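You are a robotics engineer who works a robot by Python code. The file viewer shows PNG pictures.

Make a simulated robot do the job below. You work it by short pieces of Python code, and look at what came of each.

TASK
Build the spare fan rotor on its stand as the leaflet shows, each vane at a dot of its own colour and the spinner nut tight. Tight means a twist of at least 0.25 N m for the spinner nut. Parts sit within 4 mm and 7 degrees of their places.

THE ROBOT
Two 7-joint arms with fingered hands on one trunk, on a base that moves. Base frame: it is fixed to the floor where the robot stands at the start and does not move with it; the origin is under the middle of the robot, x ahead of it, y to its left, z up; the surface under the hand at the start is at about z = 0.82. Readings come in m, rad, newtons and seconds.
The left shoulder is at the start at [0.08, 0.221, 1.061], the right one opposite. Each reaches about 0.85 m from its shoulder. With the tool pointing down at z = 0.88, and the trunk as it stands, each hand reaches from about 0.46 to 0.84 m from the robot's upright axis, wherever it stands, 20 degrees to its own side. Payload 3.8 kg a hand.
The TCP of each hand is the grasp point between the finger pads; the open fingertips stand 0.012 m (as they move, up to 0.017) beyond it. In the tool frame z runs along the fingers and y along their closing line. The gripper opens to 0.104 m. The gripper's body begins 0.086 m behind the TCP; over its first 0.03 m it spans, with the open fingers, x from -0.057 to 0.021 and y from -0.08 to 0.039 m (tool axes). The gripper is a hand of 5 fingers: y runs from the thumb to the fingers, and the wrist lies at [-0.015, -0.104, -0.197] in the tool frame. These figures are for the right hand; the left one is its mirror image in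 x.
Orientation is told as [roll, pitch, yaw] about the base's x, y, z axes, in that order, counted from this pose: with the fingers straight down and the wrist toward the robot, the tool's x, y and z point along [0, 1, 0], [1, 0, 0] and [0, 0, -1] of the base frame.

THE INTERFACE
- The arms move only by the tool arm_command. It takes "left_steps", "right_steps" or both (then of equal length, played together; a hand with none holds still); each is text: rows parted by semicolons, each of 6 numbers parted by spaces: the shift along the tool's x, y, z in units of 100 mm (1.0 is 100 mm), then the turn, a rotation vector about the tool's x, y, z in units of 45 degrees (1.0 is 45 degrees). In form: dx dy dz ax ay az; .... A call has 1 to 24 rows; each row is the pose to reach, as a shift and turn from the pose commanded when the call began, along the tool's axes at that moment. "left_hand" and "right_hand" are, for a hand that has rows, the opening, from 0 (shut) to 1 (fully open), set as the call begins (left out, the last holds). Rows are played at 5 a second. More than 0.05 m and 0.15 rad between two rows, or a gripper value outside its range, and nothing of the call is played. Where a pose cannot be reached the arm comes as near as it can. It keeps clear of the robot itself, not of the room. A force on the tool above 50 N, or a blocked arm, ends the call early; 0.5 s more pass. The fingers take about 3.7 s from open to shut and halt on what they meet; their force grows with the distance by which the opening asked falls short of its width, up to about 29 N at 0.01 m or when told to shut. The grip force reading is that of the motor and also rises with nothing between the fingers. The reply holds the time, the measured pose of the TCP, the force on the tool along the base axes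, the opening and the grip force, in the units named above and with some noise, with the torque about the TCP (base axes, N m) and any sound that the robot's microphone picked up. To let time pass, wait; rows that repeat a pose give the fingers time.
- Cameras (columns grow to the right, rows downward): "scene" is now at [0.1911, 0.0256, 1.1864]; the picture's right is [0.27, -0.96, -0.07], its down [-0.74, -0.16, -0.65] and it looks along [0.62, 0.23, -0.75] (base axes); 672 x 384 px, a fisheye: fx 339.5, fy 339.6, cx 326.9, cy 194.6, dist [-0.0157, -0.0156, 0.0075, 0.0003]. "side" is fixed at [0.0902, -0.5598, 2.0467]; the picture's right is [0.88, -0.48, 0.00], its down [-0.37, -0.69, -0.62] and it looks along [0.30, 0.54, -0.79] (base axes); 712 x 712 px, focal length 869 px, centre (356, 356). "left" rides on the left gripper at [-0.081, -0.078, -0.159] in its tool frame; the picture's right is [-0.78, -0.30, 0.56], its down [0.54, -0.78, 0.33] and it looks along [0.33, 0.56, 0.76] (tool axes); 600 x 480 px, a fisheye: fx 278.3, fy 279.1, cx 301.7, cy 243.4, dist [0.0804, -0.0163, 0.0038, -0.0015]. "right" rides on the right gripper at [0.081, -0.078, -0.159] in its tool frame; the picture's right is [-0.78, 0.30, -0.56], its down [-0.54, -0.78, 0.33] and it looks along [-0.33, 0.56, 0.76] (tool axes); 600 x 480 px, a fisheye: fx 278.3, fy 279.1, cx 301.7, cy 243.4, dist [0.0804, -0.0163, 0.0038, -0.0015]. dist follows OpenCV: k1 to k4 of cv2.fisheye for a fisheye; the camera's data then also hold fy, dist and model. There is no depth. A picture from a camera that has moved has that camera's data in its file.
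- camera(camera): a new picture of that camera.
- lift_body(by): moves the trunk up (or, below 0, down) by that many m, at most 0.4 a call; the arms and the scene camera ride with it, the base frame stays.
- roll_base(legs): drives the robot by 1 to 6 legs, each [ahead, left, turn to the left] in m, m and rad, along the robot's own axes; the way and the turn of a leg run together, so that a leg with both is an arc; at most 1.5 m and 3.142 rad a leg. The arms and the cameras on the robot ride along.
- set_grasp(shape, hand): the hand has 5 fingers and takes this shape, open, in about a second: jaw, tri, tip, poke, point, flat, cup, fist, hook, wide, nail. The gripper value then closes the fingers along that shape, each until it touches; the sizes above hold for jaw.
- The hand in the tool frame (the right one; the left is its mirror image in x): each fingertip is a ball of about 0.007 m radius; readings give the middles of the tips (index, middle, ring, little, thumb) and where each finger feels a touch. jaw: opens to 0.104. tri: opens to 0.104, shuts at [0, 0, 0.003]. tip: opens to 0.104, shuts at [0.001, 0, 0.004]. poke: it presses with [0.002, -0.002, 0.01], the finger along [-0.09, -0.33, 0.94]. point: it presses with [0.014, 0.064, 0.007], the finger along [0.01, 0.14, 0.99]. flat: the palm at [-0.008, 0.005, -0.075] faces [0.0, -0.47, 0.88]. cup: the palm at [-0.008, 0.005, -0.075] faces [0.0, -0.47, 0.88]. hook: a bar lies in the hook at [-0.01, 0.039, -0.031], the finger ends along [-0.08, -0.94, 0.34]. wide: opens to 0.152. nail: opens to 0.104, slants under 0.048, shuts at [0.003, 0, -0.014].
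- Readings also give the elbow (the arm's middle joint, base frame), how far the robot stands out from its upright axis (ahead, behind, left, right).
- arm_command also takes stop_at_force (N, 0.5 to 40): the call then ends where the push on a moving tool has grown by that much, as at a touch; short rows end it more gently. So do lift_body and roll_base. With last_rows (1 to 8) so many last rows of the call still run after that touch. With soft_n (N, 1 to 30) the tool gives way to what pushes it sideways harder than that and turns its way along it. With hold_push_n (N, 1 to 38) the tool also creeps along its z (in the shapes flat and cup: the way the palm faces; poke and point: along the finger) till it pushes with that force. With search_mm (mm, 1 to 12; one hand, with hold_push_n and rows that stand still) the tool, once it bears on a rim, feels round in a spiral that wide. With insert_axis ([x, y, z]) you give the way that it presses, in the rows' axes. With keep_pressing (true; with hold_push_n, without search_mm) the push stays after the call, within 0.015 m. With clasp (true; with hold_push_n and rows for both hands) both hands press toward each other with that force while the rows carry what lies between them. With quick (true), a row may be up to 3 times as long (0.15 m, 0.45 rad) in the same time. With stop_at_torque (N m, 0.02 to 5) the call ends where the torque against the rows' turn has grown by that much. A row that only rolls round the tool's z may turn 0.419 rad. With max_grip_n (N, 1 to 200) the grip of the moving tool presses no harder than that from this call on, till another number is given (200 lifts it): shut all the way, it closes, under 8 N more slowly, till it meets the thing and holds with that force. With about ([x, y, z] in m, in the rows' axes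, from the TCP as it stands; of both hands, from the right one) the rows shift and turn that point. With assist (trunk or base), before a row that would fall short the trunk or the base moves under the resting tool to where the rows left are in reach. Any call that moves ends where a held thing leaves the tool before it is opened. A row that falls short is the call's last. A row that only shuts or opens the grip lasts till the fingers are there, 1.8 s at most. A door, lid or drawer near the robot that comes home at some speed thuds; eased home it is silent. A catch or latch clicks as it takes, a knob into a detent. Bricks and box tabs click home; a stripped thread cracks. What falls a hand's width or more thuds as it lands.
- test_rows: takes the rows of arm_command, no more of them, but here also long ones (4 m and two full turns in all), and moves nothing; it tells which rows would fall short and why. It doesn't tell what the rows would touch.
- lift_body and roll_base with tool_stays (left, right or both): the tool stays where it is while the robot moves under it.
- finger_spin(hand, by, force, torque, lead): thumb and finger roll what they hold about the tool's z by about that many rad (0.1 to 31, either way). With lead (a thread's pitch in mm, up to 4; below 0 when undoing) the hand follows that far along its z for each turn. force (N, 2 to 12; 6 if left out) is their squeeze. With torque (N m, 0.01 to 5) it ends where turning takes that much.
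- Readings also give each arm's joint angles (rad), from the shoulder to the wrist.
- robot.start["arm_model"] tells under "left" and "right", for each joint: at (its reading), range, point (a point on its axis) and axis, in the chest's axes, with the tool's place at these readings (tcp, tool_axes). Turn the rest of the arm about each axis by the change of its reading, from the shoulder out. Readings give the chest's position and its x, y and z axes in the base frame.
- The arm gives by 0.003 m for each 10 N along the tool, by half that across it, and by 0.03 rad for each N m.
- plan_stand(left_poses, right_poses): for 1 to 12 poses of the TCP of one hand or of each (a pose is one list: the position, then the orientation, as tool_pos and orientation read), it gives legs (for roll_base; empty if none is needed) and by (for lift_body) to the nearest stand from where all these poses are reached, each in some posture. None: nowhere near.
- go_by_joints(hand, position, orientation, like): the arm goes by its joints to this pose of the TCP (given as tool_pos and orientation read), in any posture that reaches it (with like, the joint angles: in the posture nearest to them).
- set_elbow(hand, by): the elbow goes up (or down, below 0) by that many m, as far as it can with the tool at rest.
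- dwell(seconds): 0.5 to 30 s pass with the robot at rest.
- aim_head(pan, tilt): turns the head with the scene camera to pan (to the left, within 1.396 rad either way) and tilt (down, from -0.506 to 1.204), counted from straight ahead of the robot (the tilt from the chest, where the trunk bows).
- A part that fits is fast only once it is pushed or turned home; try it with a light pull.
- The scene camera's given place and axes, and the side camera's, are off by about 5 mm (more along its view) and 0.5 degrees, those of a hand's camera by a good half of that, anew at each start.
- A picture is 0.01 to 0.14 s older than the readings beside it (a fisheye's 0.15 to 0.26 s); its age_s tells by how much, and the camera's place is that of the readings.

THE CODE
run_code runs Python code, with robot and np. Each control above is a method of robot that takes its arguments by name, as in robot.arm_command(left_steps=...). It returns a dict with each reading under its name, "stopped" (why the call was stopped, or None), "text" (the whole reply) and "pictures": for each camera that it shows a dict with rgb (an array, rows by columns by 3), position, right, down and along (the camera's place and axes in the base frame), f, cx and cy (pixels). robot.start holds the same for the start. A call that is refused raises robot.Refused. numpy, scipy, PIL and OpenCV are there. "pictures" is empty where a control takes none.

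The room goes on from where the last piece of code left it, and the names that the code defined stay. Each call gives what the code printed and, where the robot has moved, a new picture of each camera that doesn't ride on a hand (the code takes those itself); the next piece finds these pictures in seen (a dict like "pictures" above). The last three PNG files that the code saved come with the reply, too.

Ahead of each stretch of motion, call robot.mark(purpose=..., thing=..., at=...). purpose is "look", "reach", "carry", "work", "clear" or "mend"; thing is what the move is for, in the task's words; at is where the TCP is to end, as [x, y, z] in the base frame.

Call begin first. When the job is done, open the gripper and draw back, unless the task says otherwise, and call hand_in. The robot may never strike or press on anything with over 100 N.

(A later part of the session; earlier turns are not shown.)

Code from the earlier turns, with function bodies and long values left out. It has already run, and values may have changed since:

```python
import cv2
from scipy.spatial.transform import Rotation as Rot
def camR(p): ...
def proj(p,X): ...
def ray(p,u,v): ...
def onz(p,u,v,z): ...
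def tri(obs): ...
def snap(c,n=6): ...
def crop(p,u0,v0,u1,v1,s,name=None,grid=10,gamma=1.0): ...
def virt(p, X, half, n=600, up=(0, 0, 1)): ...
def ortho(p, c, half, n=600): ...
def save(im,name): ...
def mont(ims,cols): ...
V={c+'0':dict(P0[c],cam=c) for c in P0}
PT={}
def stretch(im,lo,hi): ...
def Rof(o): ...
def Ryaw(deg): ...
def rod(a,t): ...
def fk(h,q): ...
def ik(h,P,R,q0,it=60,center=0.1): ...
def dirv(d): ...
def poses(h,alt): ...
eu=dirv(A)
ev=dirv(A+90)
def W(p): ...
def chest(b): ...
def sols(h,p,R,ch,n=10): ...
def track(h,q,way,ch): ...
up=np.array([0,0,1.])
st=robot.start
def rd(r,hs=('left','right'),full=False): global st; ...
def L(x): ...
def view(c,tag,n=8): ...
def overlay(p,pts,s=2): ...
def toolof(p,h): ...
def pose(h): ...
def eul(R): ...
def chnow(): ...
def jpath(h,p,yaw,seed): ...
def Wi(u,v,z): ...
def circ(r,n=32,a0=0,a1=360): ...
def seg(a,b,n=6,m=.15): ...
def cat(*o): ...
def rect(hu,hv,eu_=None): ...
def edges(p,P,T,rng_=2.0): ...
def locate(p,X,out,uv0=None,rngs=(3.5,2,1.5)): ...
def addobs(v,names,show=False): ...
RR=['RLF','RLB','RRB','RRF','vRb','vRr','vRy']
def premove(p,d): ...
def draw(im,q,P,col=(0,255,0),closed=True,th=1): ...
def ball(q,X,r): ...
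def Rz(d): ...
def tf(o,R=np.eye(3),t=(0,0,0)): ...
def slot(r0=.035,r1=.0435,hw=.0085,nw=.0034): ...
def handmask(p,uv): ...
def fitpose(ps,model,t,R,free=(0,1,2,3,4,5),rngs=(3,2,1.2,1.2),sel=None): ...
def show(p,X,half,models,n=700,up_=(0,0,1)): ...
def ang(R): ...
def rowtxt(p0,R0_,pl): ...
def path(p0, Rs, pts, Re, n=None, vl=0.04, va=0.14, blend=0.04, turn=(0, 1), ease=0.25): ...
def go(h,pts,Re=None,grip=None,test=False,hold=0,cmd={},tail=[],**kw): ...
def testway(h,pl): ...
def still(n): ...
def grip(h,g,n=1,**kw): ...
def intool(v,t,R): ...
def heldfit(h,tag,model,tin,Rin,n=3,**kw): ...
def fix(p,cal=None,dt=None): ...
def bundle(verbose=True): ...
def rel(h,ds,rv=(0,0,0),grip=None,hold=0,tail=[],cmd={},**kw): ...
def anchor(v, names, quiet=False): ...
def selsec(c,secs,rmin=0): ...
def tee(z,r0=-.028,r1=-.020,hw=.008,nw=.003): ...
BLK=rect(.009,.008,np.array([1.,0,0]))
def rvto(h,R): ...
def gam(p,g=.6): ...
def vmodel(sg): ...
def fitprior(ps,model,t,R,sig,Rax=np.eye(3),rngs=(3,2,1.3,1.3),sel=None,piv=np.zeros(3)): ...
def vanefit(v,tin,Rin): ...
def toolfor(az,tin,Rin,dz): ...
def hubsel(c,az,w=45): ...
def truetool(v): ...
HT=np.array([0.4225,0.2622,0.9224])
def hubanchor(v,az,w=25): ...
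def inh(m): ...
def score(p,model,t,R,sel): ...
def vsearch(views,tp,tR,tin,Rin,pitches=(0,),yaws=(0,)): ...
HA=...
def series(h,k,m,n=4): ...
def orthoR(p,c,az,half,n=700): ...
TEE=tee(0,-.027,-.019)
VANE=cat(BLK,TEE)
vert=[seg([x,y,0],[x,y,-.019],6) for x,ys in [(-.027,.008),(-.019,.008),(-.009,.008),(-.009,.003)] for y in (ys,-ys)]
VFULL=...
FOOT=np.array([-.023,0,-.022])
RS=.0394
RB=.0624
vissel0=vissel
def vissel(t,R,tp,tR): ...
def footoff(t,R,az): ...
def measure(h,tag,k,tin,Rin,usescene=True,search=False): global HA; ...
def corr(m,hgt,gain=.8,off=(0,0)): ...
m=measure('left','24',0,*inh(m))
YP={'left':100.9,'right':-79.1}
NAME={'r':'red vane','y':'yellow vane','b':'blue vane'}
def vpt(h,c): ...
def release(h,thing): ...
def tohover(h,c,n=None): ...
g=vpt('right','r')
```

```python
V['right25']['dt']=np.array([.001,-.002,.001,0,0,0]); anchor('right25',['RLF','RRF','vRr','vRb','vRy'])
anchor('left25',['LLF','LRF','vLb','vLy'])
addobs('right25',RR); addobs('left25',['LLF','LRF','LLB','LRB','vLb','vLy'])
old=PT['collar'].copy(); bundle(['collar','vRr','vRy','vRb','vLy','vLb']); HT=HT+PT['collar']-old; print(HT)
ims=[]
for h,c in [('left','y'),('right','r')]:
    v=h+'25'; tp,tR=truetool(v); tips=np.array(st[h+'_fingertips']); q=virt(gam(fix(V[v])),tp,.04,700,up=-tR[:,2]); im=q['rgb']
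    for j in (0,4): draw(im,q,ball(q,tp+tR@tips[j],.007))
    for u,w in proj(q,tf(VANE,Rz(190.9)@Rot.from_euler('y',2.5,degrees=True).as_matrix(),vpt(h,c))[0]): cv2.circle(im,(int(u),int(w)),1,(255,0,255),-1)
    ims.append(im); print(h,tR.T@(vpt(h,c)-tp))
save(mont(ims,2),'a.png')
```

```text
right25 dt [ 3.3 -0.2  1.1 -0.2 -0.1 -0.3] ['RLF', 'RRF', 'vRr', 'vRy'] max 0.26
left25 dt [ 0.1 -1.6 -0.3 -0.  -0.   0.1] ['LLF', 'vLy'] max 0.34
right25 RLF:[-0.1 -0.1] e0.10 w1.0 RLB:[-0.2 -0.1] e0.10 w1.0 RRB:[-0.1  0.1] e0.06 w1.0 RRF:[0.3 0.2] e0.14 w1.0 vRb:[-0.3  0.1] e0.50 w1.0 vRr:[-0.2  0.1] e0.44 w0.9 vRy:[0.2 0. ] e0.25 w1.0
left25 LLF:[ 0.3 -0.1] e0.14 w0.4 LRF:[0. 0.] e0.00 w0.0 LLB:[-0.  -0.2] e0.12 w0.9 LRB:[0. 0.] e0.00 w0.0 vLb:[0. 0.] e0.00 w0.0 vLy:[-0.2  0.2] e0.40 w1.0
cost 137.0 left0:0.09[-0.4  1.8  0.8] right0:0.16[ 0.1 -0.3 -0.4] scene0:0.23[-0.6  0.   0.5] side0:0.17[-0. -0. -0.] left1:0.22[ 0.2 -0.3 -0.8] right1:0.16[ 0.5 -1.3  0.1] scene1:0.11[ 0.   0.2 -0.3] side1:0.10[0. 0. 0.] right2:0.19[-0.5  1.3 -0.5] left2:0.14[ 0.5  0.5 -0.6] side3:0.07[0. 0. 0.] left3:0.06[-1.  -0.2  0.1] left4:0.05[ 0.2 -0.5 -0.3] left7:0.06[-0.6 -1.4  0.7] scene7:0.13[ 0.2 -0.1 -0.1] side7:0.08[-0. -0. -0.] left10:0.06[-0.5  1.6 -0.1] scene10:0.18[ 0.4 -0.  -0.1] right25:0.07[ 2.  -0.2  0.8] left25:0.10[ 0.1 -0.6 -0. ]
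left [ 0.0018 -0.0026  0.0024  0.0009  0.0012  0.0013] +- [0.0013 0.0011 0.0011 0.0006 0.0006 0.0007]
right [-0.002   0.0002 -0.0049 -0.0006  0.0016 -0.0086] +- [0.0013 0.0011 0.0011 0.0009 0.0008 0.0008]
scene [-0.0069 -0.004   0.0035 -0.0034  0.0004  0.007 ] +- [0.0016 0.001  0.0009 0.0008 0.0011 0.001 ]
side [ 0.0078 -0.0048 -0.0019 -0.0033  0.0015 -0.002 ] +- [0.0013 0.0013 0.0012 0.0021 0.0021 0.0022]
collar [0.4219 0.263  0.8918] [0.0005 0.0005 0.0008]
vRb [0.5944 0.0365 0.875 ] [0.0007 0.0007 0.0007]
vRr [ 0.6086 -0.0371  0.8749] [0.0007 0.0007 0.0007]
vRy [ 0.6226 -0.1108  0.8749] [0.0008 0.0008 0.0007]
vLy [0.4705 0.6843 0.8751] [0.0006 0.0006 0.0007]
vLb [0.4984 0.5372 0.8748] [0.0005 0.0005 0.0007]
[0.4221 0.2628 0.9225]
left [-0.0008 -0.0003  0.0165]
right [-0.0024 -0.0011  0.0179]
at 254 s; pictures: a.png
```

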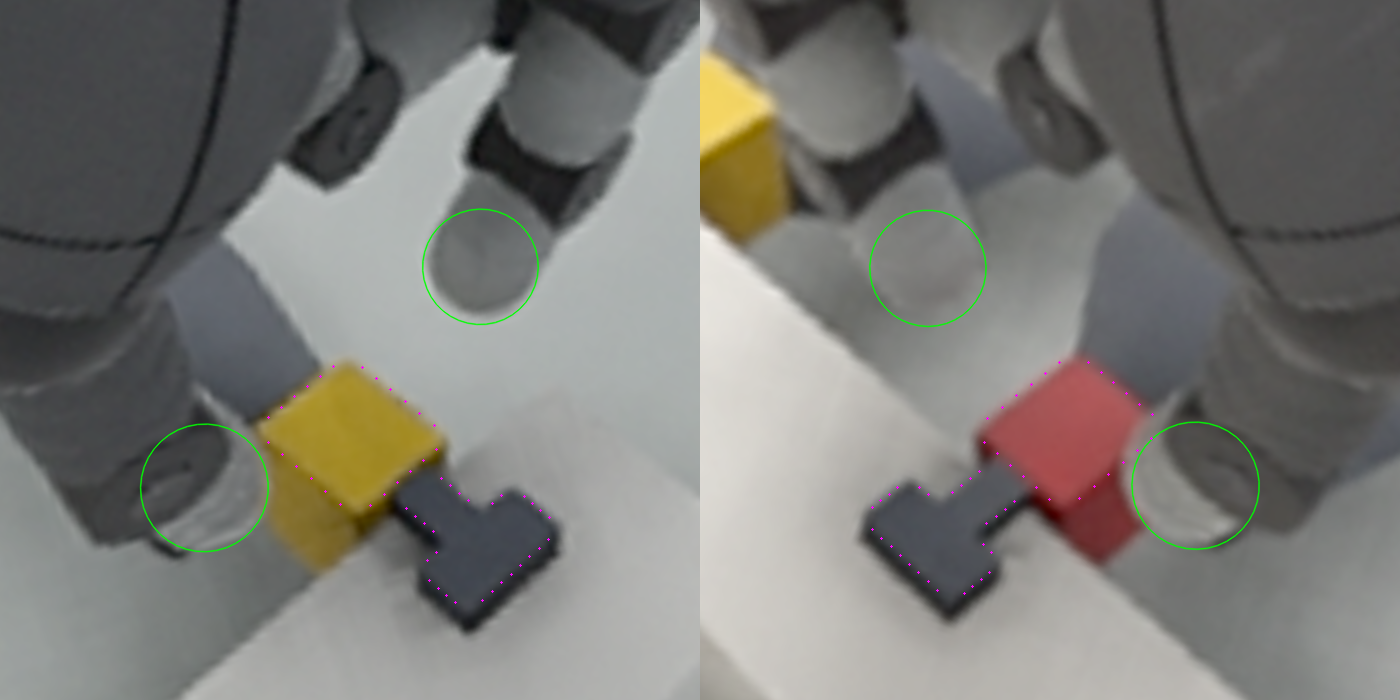

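```python
def Ry(d): return Rot.from_euler('y',d,degrees=True).as_matrix()
RRACK=Rz(190.9)@Ry(2.6)
NT=[30]
def tag(): NT[0]+=1; return str(NT[0])
def rackfit(h,c):
    v=h+tag(); V[v]=dict(snap(h,2),cam=h); p=fix(V[v]); tp,tR=truetool(v); best=None
    for du in (-.002,0,.002):
        for dv in (-.002,0,.002):
            t0=vpt(h,c)+du*eu+dv*ev; sel=vissel0(t0,RRACK,tp,tR); ms=sel(p,tf(VANE,RRACK,t0)[0])
            t,R,e=fitprior([gam(p)],VANE,t0,RRACK,np.array([.003,.003,.0005,.005,.005,.01]),sel=lambda p,P:ms)
            sc=score(gam(p),VANE,t,R,sel)
            if best is None or sc>best[0]: best=(sc,t,R)
    print('block in tool',tR.T@(best[1]-tp),'score',round(best[0],2)); return best[1],tp,tR
def pick(h,c):
    t,tp,tR=rackfit(h,c); Re=Ryaw(YP[h]); want=np.array([0,-.001,-.006])
    d=t-Re@want-tp; assert np.hypot(*d[:2])<.005
    robot.mark(purpose='reach',thing=NAME[c],at=L(vpt(h,c)-.006*up))
    rel(h,[np.r_[d[:2],-.006],d],rv=rvto(h,Re),n=5,blend=.004,turn=(0,.4))
    grip(h,0,3,max_grip_n=7)
    return want,Re.T@RRACK
def handfit(h,tin,Rin,name='b.png'):
    v=h+tag(); V[v]=dict(snap(h,1),cam=h); p=gam(fix(V[v])); tp,tR=truetool(v)
    t0,R0_=tp+tR@tin,tR@Rin; sel=vissel0(t0,R0_,tp,tR)
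    t,R,e=fitprior([p],VANE,t0,R0_,np.array([.001,.0015,.0005,.01,.01,.02]),tR,piv=np.array([0,0,-.01]),sel=sel)
    print('in tool',tR.T@(t-tp),ang(R),round(e,2)); save(show(p,t,.04,[tf(VANE,R,t)],600),name); return tR.T@(t-tp),tR.T@R
def carry(h,c,k,tin,Rin,n=None):
    az=HA+60*k; tR=Rz(az)@Rin.T; tp=HT+RB*dirv(az)+.028*up-tR@tin; print('goal',tp,eul(tR))
    robot.mark(purpose='carry',thing=NAME[c],at=L(tp-.028*up)); p0,_=pose(h)
    go(h,[np.r_[p0[:2],.99],tp+.045*up+.005*dirv(az),tp],tR,n=n,blend=.05,turn=(.11,.9))
def look(h,k,tin,Rin,**kw):
    g=tag(); view(h,g,1); view('scene',g,1); return measure(h,g,k,tin,Rin,**kw)
tin,Rin=pick('right','r'); tin,Rin=handfit('right',tin,Rin)
```

```text
block in tool [-0.0021 -0.0015  0.0172] score 0.68
t 255.6 stopped: None
   right joints allow a turn about the tool's z of : [1.222, -4.538]
right [ 0.6083 -0.0396  0.867 ] [  0.1   0.2 -79.1] F [-0.2, -0.2, 0.2] T [0.0, 0.03, 0.0] open 0.0291 0.0 q [ 2.26  0.75 -2.17  1.57  1.41 -1.72  2.28]
  pose [ 0.6085 -0.0377  0.8681] [  0.14   0.13 -79.23] moved [ -0.6  -0.2 -23.8]
t 257.5 stopped: None
   left_mean force : [-0.19, 0.14, -0.03]
   right_mean force : [-0.46, -0.2, -0.04]
   right_touch : [[0.0017, 0.0065, 0.0045], None, None, None, [-0.0006, -0.0091, 0.0026]]
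   right joints allow a turn about the tool's z of : [1.222, -4.538]
right [ 0.608  -0.0396  0.8669] [  0.1   0.1 -79.2] F [-1.0, -0.6, 0.3] T [-0.01, -0.01, 0.0] open 0.0118 6.8 q [ 2.26  0.75 -2.17  1.57  1.41 -1.72  2.28]
  tips [[0.0004, 0.0114, 0.0041], [-0.0093, -0.0036, -0.0546], [-0.025, -0.0075, -0.0632], [-0.0358, -0.0066, -0.0678], [-0.0004, -0.0148, 0.0031]]
in tool [ 0.0005 -0.0011 -0.0061] [  -0.07    2.55 -170.11] 0.17
at 258 s; pictures: scene, side, b.png
```

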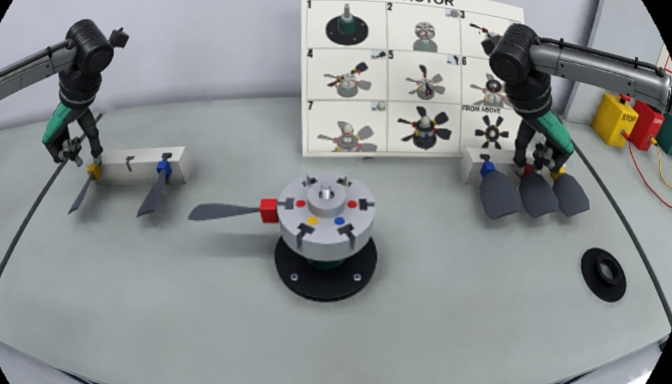

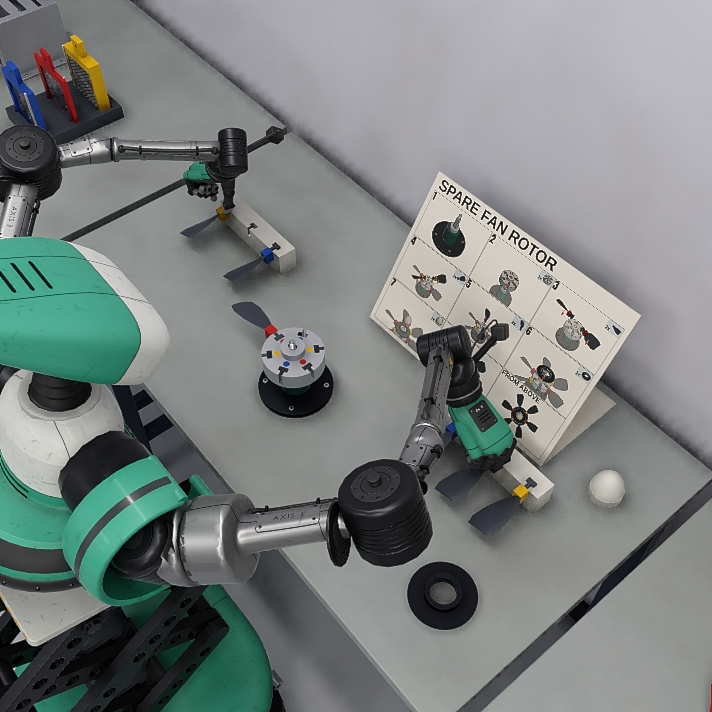

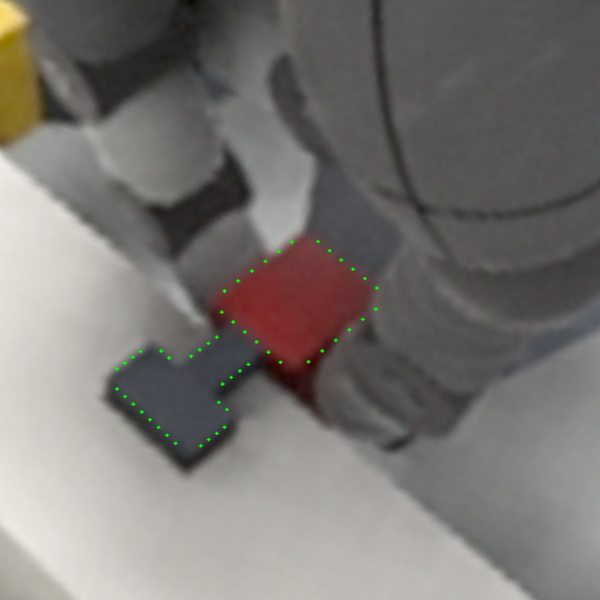

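```python
def carry(h,c,k,tin,Rin,n=18,test=False):
    az=HA+60*k; tR=Rz(az)@Rin.T; tp=HT+RB*dirv(az)+.028*up-tR@tin; print('goal',tp,eul(tR))
    p0,Rs=pose(h); pl=[(p0+z*up,Rs) for z in (.004,.011,.021)]
    rest=path(p0+.029*up,Rs,[np.r_[p0[:2],.99],tp+.045*up+.005*dirv(az),tp],tR,n=n,blend=.05,turn=(.04,.92),va=.145)
    pl+=rest; a={h+'_steps':rowtxt(p0,Rs,pl)}
    t_=robot.test_rows(**a)['text']; print(t_[:200].split('\n')[0])
    if test or 'every row' not in t_: print(t_); return False
    robot.mark(purpose='carry',thing=NAME[c],at=L(tp-.028*up))
    rd(robot.arm_command(**a),[h]); print(st[h+'_fingertips']); return True
if carry('right','r',3,tin,Rin): m=look('right',3,tin,Rin,search=True)
```

```text
goal [0.4342 0.2008 0.9445] [-2.5259  0.089  10.7135]
every row is in reach
t 262.1 stopped: None
   right_touch : [[0.001, 0.0055, 0.0039], None, None, None, [0.0012, -0.0105, 0.0031]]
   right joints allow a turn about the tool's z of : [2.269, -4.189]
right [0.4347 0.1993 0.9433] [-2.7  0.1 11.2] F [-0.6, -1.0, -0.3] T [0.01, 0.01, 0.01] open 0.0114 7.1 q [ 2.45  0.7  -1.88  2.27  1.36 -1.37  1.57]
[[0.0004, 0.0114, 0.0041], [-0.0083, -0.0017, -0.0592], [-0.0255, -0.0033, -0.0659], [-0.0371, -0.0053, -0.0708], [0.0013, -0.0159, 0.0028]]
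right33 dt [-1.1  0.5  2.6] hub [ -0.07  -0.01 100.12] 0.17
scene33 dt [-0.3 -0.2  0.3] hub [  0.2    0.01 100.15] 0.27
1 views: foot (rad, tan, up) mm [-0.27 -2.08  9.56] angles [-0.23  4.52 -0.25] 0.09 in tool [ 0.0002 -0.0007 -0.0053]
2 views: foot (rad, tan, up) mm [-0.29 -2.12  9.5 ] angles [-0.23  4.5  -0.09] 0.19 in tool [ 0.0002 -0.0006 -0.0052]
at 262 s; pictures: scene, side, a.png
```

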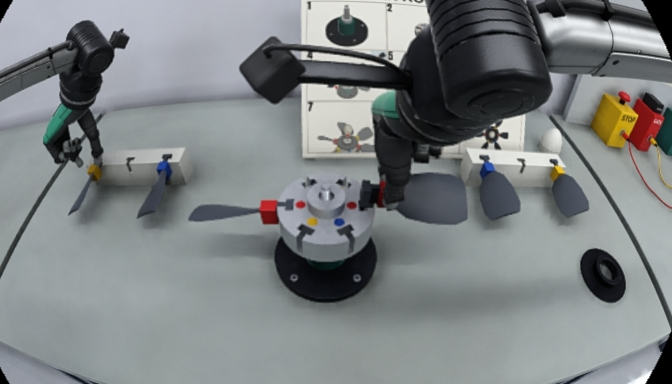

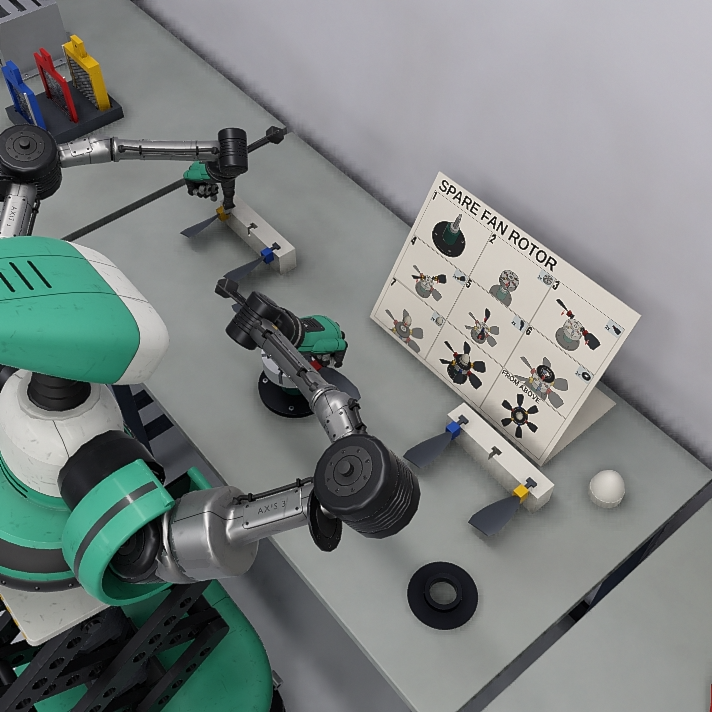

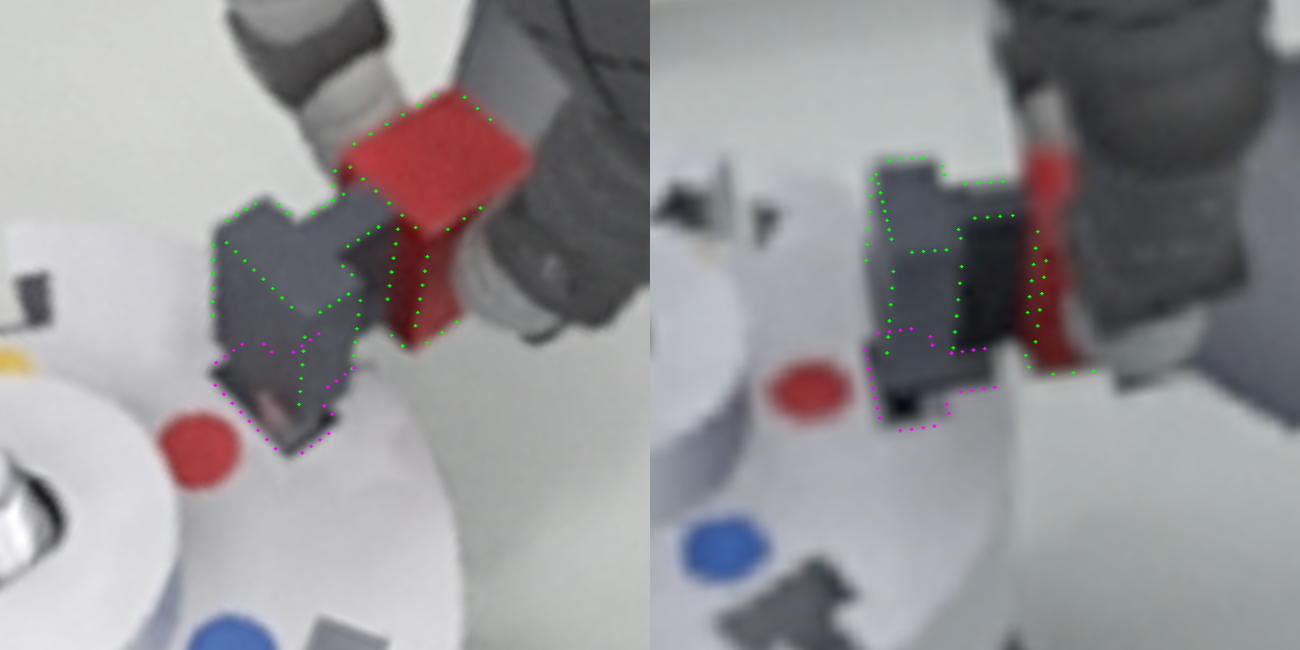

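```python
def mouth(h,k,m,hgt=.0012):
    d,rv=corr(m,hgt,.92); rel(h,[d],rv=rv,n=4); return look(h,k,*inh(m))
def enter(h,k,m,depth=.026,f=1.8):
    fo=footoff(m[0],m[1],m[4]); d,rv=corr(m,fo[2],0.); d[:2]*=.85; p0,Rs=pose(h)
    zs=[0,-fo[2]*.6,-fo[2]-.0004,-fo[2]-.0012,-fo[2]-.0022,-fo[2]-.0035,-fo[2]-.005]+list(-fo[2]-np.arange(.008,depth+.001,.003))
    rd(robot.arm_command(**{h+'_steps':rowtxt(p0,Rs,[(p0+d+z*up,Rs) for z in zs])},stop_at_force=f),[h]); return look(h,k,*inh(m))
m=mouth('right',3,m)
if np.abs(footoff(m[0],m[1],m[4])[:2]).max()<.0012: m=enter('right',3,m)
```

```text
t 263.2 stopped: None
   right_touch : [[0.0006, 0.0056, 0.0041], None, None, None, [0.0005, -0.0098, 0.0028]]
   right joints allow a turn about the tool's z of : [2.094, -4.014]
right [0.4369 0.1998 0.9379] [-6.9  0.3 11.1] F [-0.3, -0.1, 0.7] T [-0.01, 0.02, -0.03] open 0.0114 6.6 q [ 2.45  0.63 -1.9   2.24  1.36 -1.41  1.56]
  pose [0.4351 0.2015 0.938 ] [-6.9   0.15 11.07] moved [ 2.   2.7 -6.4]
right34 dt [-0.7 -0.5  2.6] hub [ -0.07   0.12 100.22] 0.17
scene34 dt [-0.4 -0.   0.3] hub [  0.22   0.03 100.04] 0.3
1 views: foot (rad, tan, up) mm [-0.18  0.63  1.23] angles [ 0.02  0.2  -0.36] 0.08 in tool [ 0.0001 -0.0006 -0.0051]
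2 views: foot (rad, tan, up) mm [-0.28  0.57  1.3 ] angles [ 0.1   0.1  -0.46] 0.21 in tool [ 0.0002 -0.0008 -0.0053]
t 266.6 stopped: stopped in row 14 (right hand): the force on the tool changed by as much as was asked; the commanded pose now lies on the row's line, as far along as the tool got
   right_touch : [[0.0017, 0.006, 0.0039], None, None, None, [0.0011, -0.0104, 0.003]]
   right joints allow a turn about the tool's z of : [2.094, -4.189]
   stopped in row 14 (right hand) : the force on the tool changed by as much as was asked; the commanded pose now lies on the row's line, as far along as the tool got
right [0.436  0.1989 0.9139] [-6.9  0.2 11.2] F [0.3, -0.2, 0.5] T [0.06, 0.0, -0.01] open 0.0113 6.9 q [ 2.42  0.62 -1.94  2.26  1.29 -1.38  1.61]
right35 dt [-0.4 -0.4  0.3] hub [ -0.07  -0.05 100.27] 0.17
scene35 dt [-0.4 -0.   0.3] hub [  0.19   0.02 100.14] 0.28
1 views: foot (rad, tan, up) mm [  0.12   0.69 -23.52] angles [-0.56 -0.08 -1.06] 0.11 in tool [ 0.0001 -0.0007 -0.0053]
2 views: foot (rad, tan, up) mm [ -0.45   1.35 -23.03] angles [ 0.11  0.75 -2.42] 0.13 in tool [ 0.0003 -0.0009 -0.0054]
at 267 s; pictures: scene, side, a.png
```

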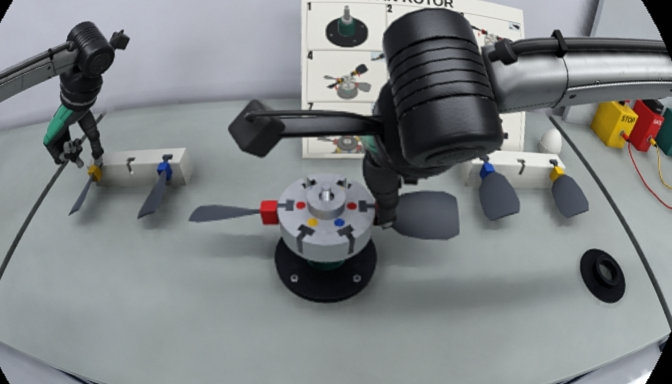

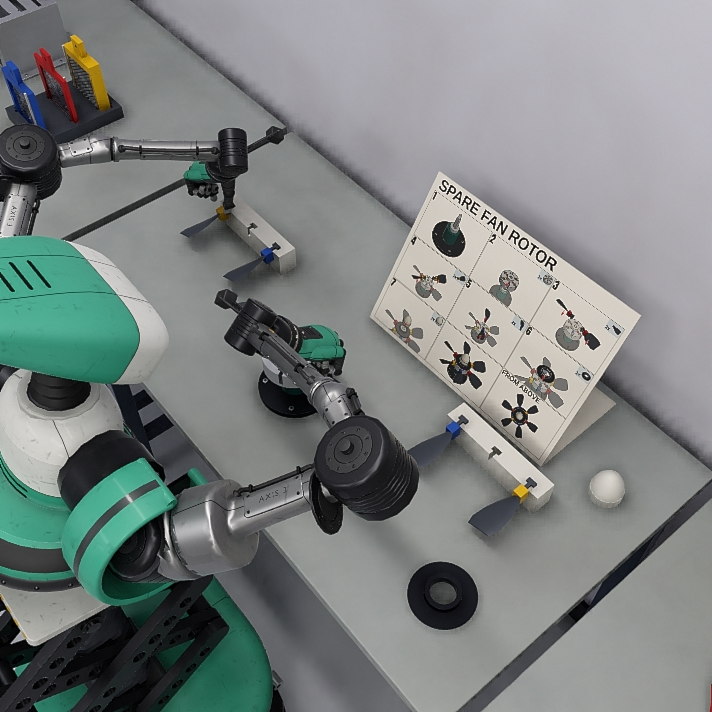

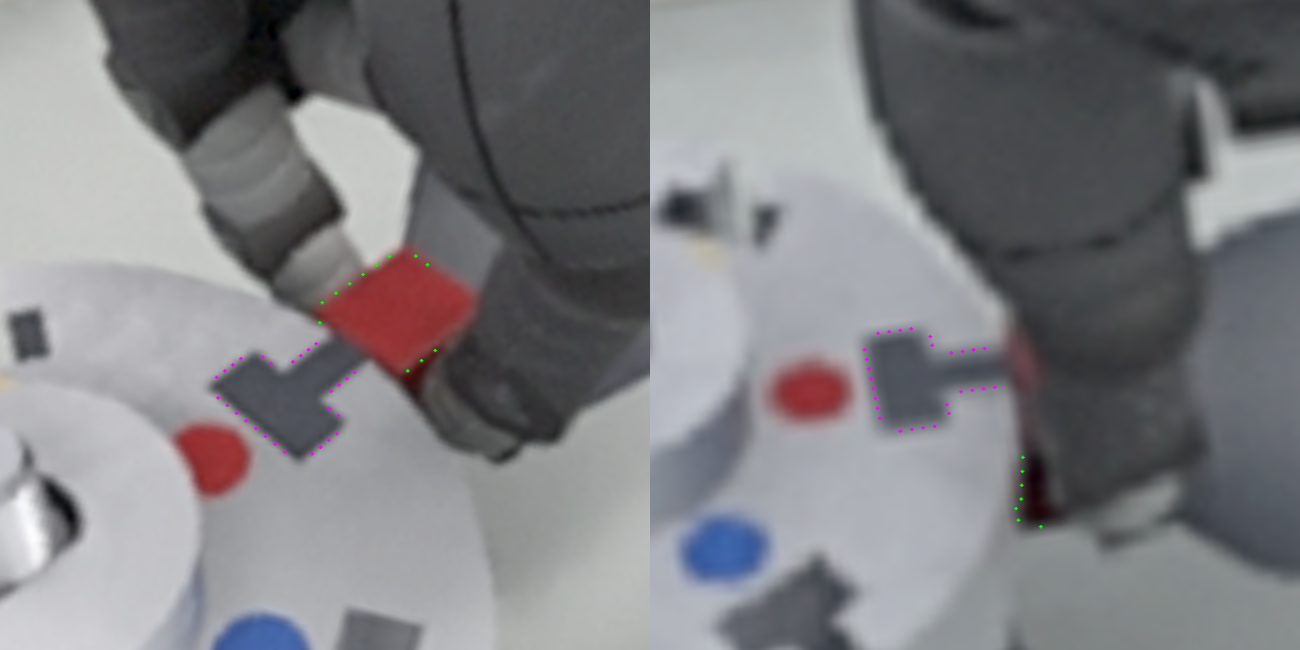

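```python
FILLED=[101,281]
release('right','red vane'); tohover('right','y')
tin,Rin=pick('left','y'); tin,Rin=handfit('left',tin,Rin)
ok=np.abs(tin-[0,-.001,-.006]).max()<.002 and st['left_finger_force']>5
if ok:
    Rin=Rin@Ry(3.5); tin=tin+[0,0,.0007]
    if carry('left','y',1,tin,Rin): m=look('left',1,tin,Rin,search=True)
```

```text
t 268.3 stopped: None
   left_mean force : [0.03, -0.08, -0.13]
   right_mean force : [-0.07, 0.14, 0.16]
   right joints allow a turn about the tool's z of : [2.094, -4.189]
right [0.4361 0.1989 0.914 ] [-6.9  0.2 11.2] F [-0.6, -0.3, 0.3] T [0.0, 0.02, -0.04] open 0.0274 0.0 q [ 2.42  0.62 -1.94  2.26  1.29 -1.38  1.61]
  tips [[-0.0002, 0.0223, 0.0048], [-0.0081, -0.0031, -0.0481], [-0.0245, -0.0072, -0.0564], [-0.0374, -0.0082, -0.0626], [-0.0002, -0.0234, 0.0026]]
t 272.5 stopped: None
   right joints allow a turn about the tool's z of : [1.222, -3.665]
right [ 0.6245 -0.1122  0.8896] [  0.1  -0.3 -79.1] F [-0.4, -0.6, 0.0] T [-0.02, 0.0, 0.03] open 0.0274 0.0 q [ 2.33  0.88 -2.21  1.53  1.34 -1.7   2.1 ]
  pose [ 0.6229 -0.1114  0.89  ] [  0.12  -0.29 -79.08] err [ 0.3 -0.6 -0.9]
block in tool [-0.0008 -0.0005  0.0166] score 0.82
t 274.0 stopped: None
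   left joints allow a turn about the tool's z of : [3.665, -1.396]
left [0.4693 0.6856 0.8672] [ -0.1   0.  101. ] F [0.0, 0.3, 0.8] T [0.02, 0.01, 0.01] open 0.0299 0.1 q [ 2.22  0.92 -2.11  1.53  1.26 -1.7   2.11]
  pose [0.4696 0.6847 0.8678] [ -0.03  -0.02 101.  ] moved [  0.1  -0.3 -24. ]
t 275.9 stopped: None
   left_mean force : [-0.07, -0.09, -0.09]
   left_touch : [[-0.0009, 0.0058, 0.0043], None, None, None, [-0.0006, -0.0102, 0.0028]]
   right_mean force : [0.09, 0.0, 0.14]
   left joints allow a turn about the tool's z of : [3.665, -1.396]
left [0.4692 0.6857 0.8673] [ -0.1   0.  101. ] F [-0.7, 0.2, -0.1] T [-0.01, 0.03, -0.02] open 0.0113 6.7 q [ 2.22  0.93 -2.11  1.53  1.26 -1.7   2.11]
  tips [[-0.0004, 0.011, 0.004], [0.0081, -0.0039, -0.0548], [0.0247, -0.0077, -0.063], [0.0357, -0.0089, -0.0677], [-0.0004, -0.0144, 0.0031]]
in tool [ 0.0001 -0.001  -0.006 ] [   0.28    2.78 -168.55] 0.18
goal [0.3632 0.285  0.9453] [ 6.2526 -0.2292 69.8159]
every row is in reach
t 280.5 stopped: None
   left_touch : [[-0.0005, 0.0063, 0.0046], None, None, None, [0.0001, -0.01, 0.0031]]
   left joints allow a turn about the tool's z of : [5.236, -1.047]
left [0.3623 0.2862 0.9468] [ 6.2 -0.4 69.7] F [0.0, -0.7, -0.3] T [0.0, 0.03, -0.01] open 0.0095 6.7 q [ 2.56  0.19 -1.94  1.97  1.94 -1.77  2.52]
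[[-0.0004, 0.011, 0.004], [0.0082, -0.0026, -0.0584], [0.024, -0.0038, -0.067], [0.0369, -0.0041, -0.0715], [-0.001, -0.0156, 0.0038]]
left38 dt [-2.3 -0.5  3.3] hub [  0.02  -0.   100.23] 0.08
scene38 dt [-0.3  0.   0.2] hub [  0.12   0.03 100.31] 0.3
1 views: foot (rad, tan, up) mm [ 3.19 -0.31  9.31] angles [0.84 0.96 0.5 ] 0.09 in tool [ 0.0005 -0.0007 -0.0052]
2 views: foot (rad, tan, up) mm [2.78 0.03 9.91] angles [0.56 1.14 0.37] 0.18 in tool [ 0.0003 -0.0011 -0.0057]
at 281 s; pictures: scene, side, b.png, a.png
```

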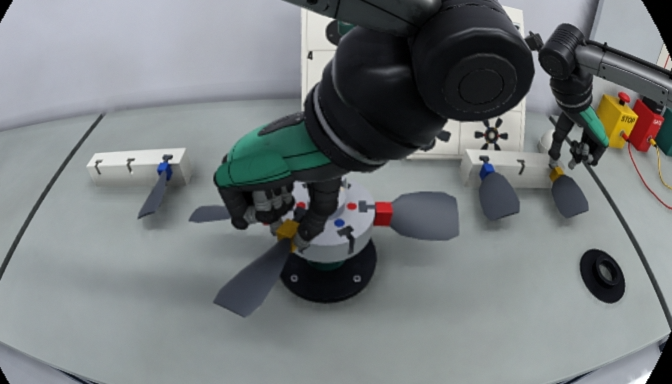

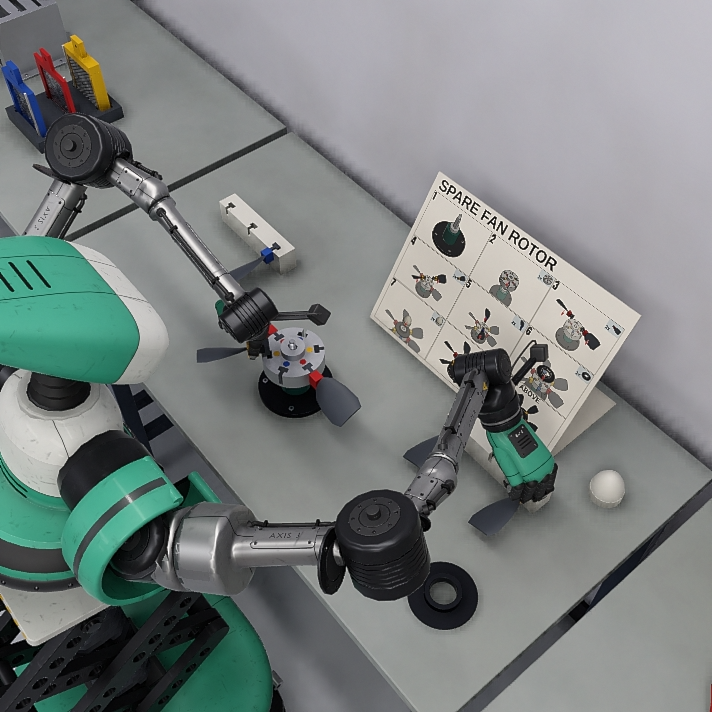

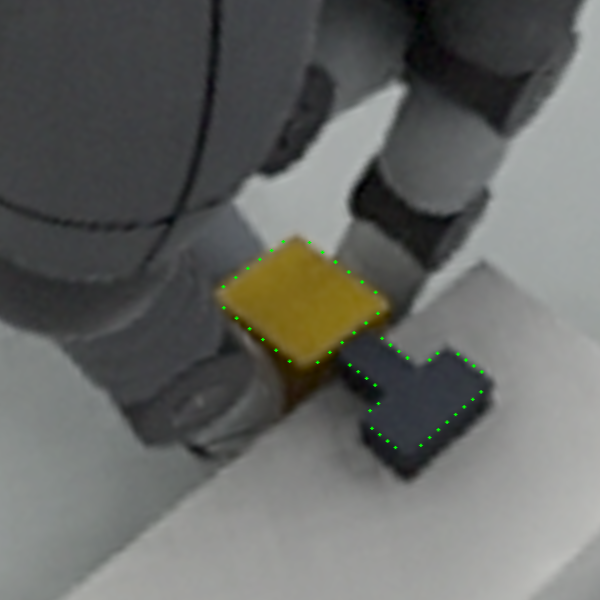

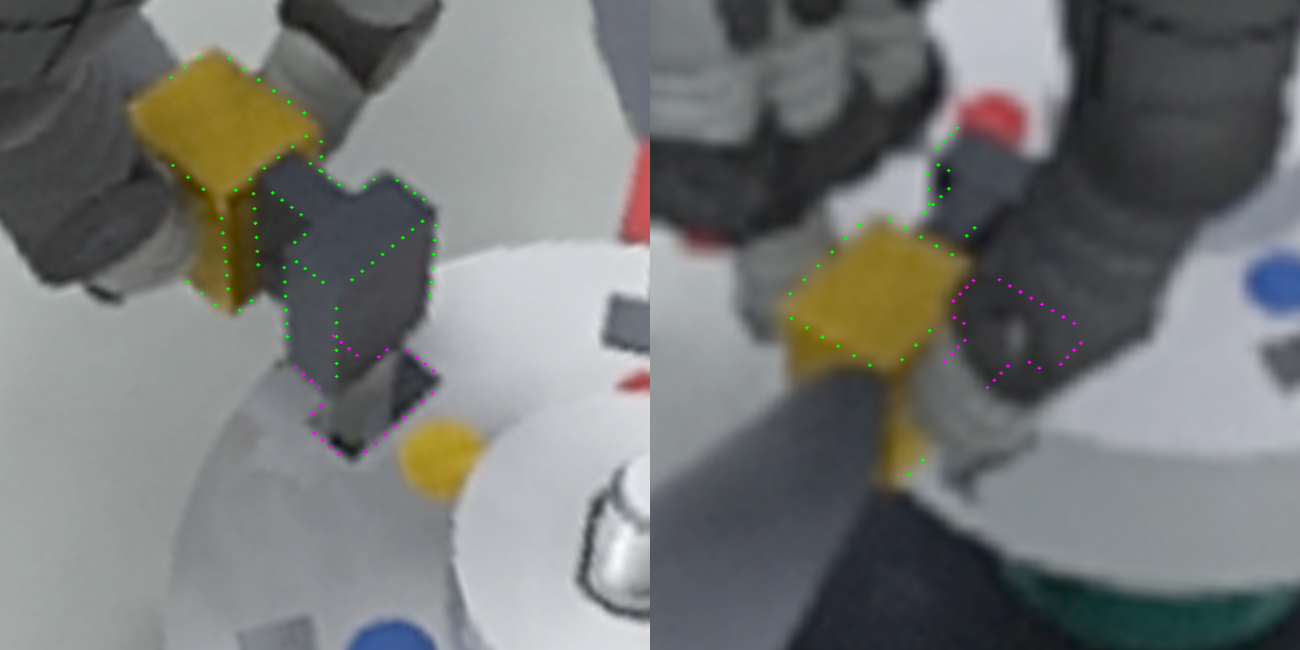

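```python
def look(h,k,tin,Rin,**kw):
    g=tag(); view(h,g,1); view('scene',g,1); return measure(h,g,k,tin,Rin,usescene=False,**kw)
a,b=inh(m); m=(m[2]+m[3]@np.array([.0004,-.0008,-.0053]),)+m[1:]
m=mouth('left',1,m)
if np.abs(footoff(m[0],m[1],m[4])[:2]).max()<.0012: m=enter('left',1,m)
```

```text
t 281.9 stopped: None
   left_touch : [[-0.0007, 0.006, 0.0042], None, None, None, [-0.0007, -0.0099, 0.0026]]
   left joints allow a turn about the tool's z of : [5.236, -1.047]
left [0.3657 0.2852 0.9367] [ 7.3 -1.  69.2] F [-0.5, 0.0, -0.1] T [-0.01, -0.05, -0.01] open 0.0095 6.4 q [ 2.55  0.17 -1.95  1.95  1.92 -1.77  2.51]
  pose [0.3657 0.2846 0.9382] [ 7.23 -1.   69.11] moved [ 3.  -2.1 -6.7]
left39 dt [-1.1  0.   2.1] hub [ 0.02 -0.2  99.58] 0.16
scene39 dt [-0.2 -0.2 -0. ] hub [  0.    -0.06 100.33] 0.29
1 views: foot (rad, tan, up) mm [-0.91 -0.09  0.85] angles [-0.26 -0.68  1.03] 0.18 in tool [ 0.0004 -0.0008 -0.0053]
2 views: foot (rad, tan, up) mm [-1.31  0.09  1.16] angles [-0.38  0.07  1.06] 0.22 in tool [ 0.0003 -0.001  -0.0053]
t 285.4 stopped: stopped in row 14 (left hand): the force on the tool changed by as much as was asked; the commanded pose now lies on the row's line, as far along as the tool got
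   left_touch : [[-0.0009, 0.0066, 0.0037], None, None, None, [-0.0003, -0.0097, 0.0034]]
   left joints allow a turn about the tool's z of : [5.236, -1.047]
   stopped in row 14 (left hand) : the force on the tool changed by as much as was asked; the commanded pose now lies on the row's line, as far along as the tool got
left [0.3652 0.2846 0.9133] [ 7.1 -0.8 69.3] F [0.4, 1.1, 0.2] T [0.0, -0.03, 0.01] open 0.0095 6.9 q [ 2.51  0.16 -1.97  1.97  1.89 -1.73  2.55]
left40 dt [-0.3 -1.1  1.7] hub [ -0.05  -0.09 100.3 ] 0.08
scene40 dt [-0.7 -0.1 -0.1] hub [-0.12 -0.03 99.61] 0.2
1 views: foot (rad, tan, up) mm [  0.03  -0.35 -23.31] angles [ 0.82 -0.11  1.06] 0.22 in tool [ 0.001  -0.0002 -0.0053]
2 views: foot (rad, tan, up) mm [ -0.49  -0.21 -22.55] angles [0.09 1.49 0.24] 0.27 in tool [ 0.0011 -0.0003 -0.0054]
at 285 s; pictures: scene, side, a.png
```

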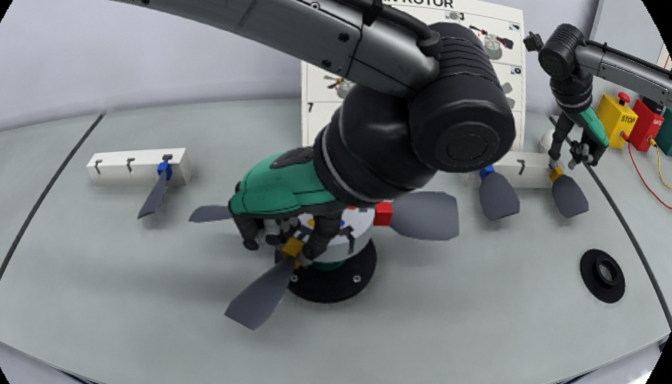

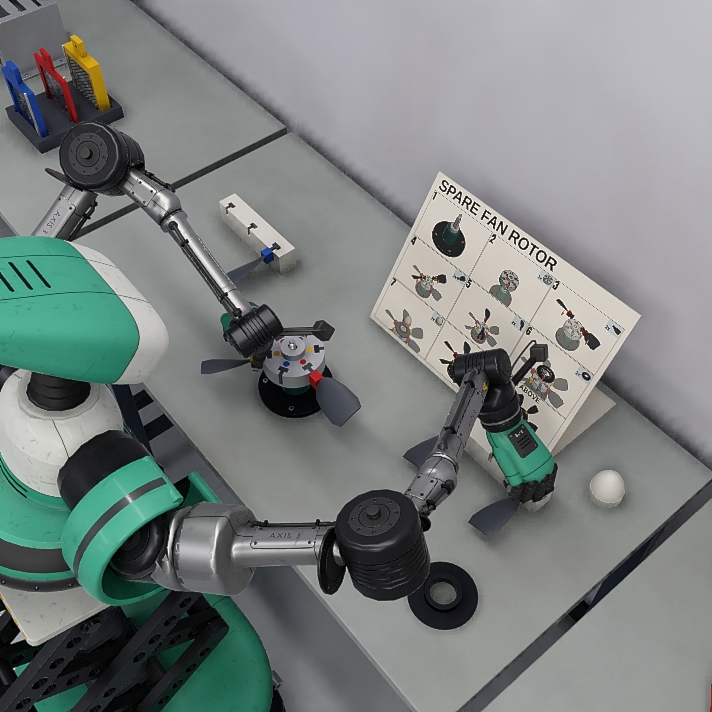

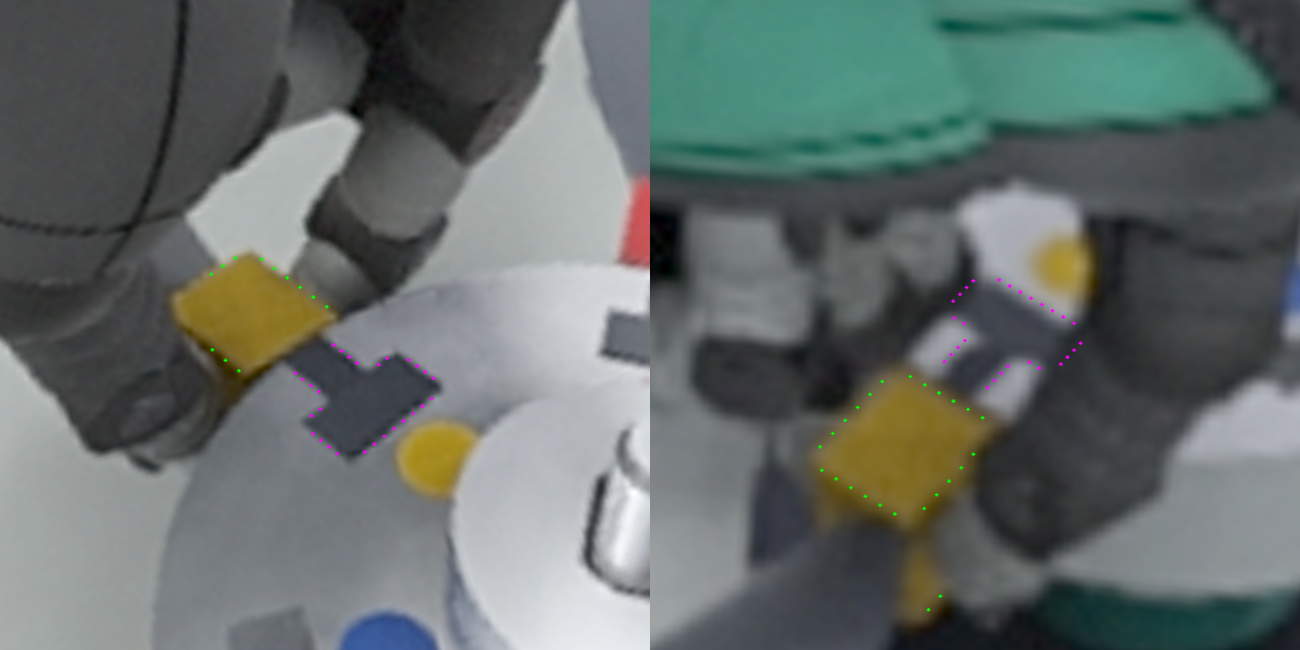

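```python
FILLED=[]
release('left','yellow vane'); tohover('left','b')
tin,Rin=pick('right','y'); tin,Rin=handfit('right',tin,Rin)
ok=np.abs(tin-[0,-.001,-.006]).max()<.002 and st['right_finger_force']>5
if ok:
    Rin=Rin@Ry(4); tin=tin+[0,0,.0007]
    if carry('right','y',4,tin,Rin,n=21): m=look('right',4,tin,Rin,search=True)
```

```text
t 287.1 stopped: None
   left_mean force : [0.07, 0.09, 0.18]
   right_mean force : [0.15, 0.13, -0.17]
   left joints allow a turn about the tool's z of : [5.236, -1.047]
left [0.3653 0.2845 0.9133] [ 7.1 -0.8 69.3] F [0.7, 1.1, 0.2] T [0.01, 0.0, 0.04] open 0.0291 0.1 q [ 2.51  0.16 -1.97  1.97  1.89 -1.73  2.55]
  tips [[0.0, 0.0227, 0.0043], [0.0088, -0.0053, -0.0496], [0.0257, -0.0071, -0.0557], [0.0369, -0.007, -0.0632], [0.0011, -0.0238, 0.0024]]
t 290.2 stopped: None
   left joints allow a turn about the tool's z of : [4.712, -1.047]
left [0.501  0.5374 0.8882] [  0.3  -0.1 100.6] F [-0.1, -1.0, 0.2] T [0.01, -0.02, -0.03] open 0.0291 0.1 q [ 2.37  0.52 -2.29  1.53  1.64 -1.68  2.37]
  pose [0.499  0.5366 0.8898] [  0.3   -0.14 100.73] err [ 0.6 -0.6 -1. ]
block in tool [-0.0007 -0.0011  0.0161] score 0.79
t 291.6 stopped: None
   right joints allow a turn about the tool's z of : [1.396, -3.665]
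right [ 0.6224 -0.1117  0.8692] [  0.1   0.3 -79.1] F [-0.2, 0.1, -0.6] T [0.0, 0.0, 0.01] open 0.0274 0.1 q [ 2.28  0.89 -2.21  1.54  1.32 -1.66  2.13]
  pose [ 0.6217 -0.1112  0.8689] [  0.14   0.2  -79.11] moved [ -0.8   0.  -22.2]
t 293.5 stopped: None
   left_mean force : [-0.05, -0.27, 0.03]
   right_mean force : [-0.37, -0.17, 0.11]
   right_touch : [[0.002, 0.0064, 0.006], None, None, None, [0.0002, -0.0098, 0.0033]]
   right joints allow a turn about the tool's z of : [1.396, -3.665]
right [ 0.6221 -0.1119  0.8692] [  0.1   0.3 -79.1] F [-2.3, -0.8, 0.0] T [-0.03, 0.0, -0.03] open 0.0087 7.3 q [ 2.28  0.89 -2.21  1.54  1.32 -1.66  2.13]
  tips [[0.0024, 0.0112, 0.0059], [-0.0089, -0.0033, -0.0567], [-0.0254, -0.0059, -0.0626], [-0.0364, -0.0073, -0.0672], [0.0, -0.0151, 0.0029]]
in tool [ 0.0007 -0.0011 -0.0061] [  -0.18    2.52 -169.76] 0.17
goal [0.4824 0.2423 0.9452] [-6.3989  0.0933 70.877 ]
every row is in reach
t 298.8 stopped: None
   right_touch : [[0.0006, 0.0059, 0.0046], None, None, None, [-0.0001, -0.0099, 0.0042]]
   right joints allow a turn about the tool's z of : [3.316, -2.967]
right [0.4834 0.2422 0.9438] [-6.3  0.3 71. ] F [0.0, 0.2, -0.2] T [-0.02, 0.01, -0.02] open 0.0086 7.0 q [ 2.3   0.77 -1.86  1.98  1.71 -0.86  0.14]
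[[0.0009, 0.0112, 0.0046], [-0.0085, -0.0021, -0.0579], [-0.0245, -0.0055, -0.0665], [-0.037, -0.0056, -0.0704], [0.0, -0.0151, 0.0029]]
right43 dt [-0.8 -0.7  3.7] hub [ 0.02 -0.08 99.99] 0.17
scene43 dt [-0.6  0.1  0.4] hub [  0.14  -0.06 100.24] 0.29
1 views: foot (rad, tan, up) mm [ 1.14 -0.78  8.3 ] angles [-1.86 -0.37  0.23] 0.19 in tool [-0.0004 -0.0004 -0.0051]
2 views: foot (rad, tan, up) mm [ 1.21 -0.74  8.23] angles [-1.83 -0.47  0.46] 0.21 in tool [-0.0004 -0.0002 -0.005 ]
at 299 s; pictures: scene, side, b.png, a.png
```

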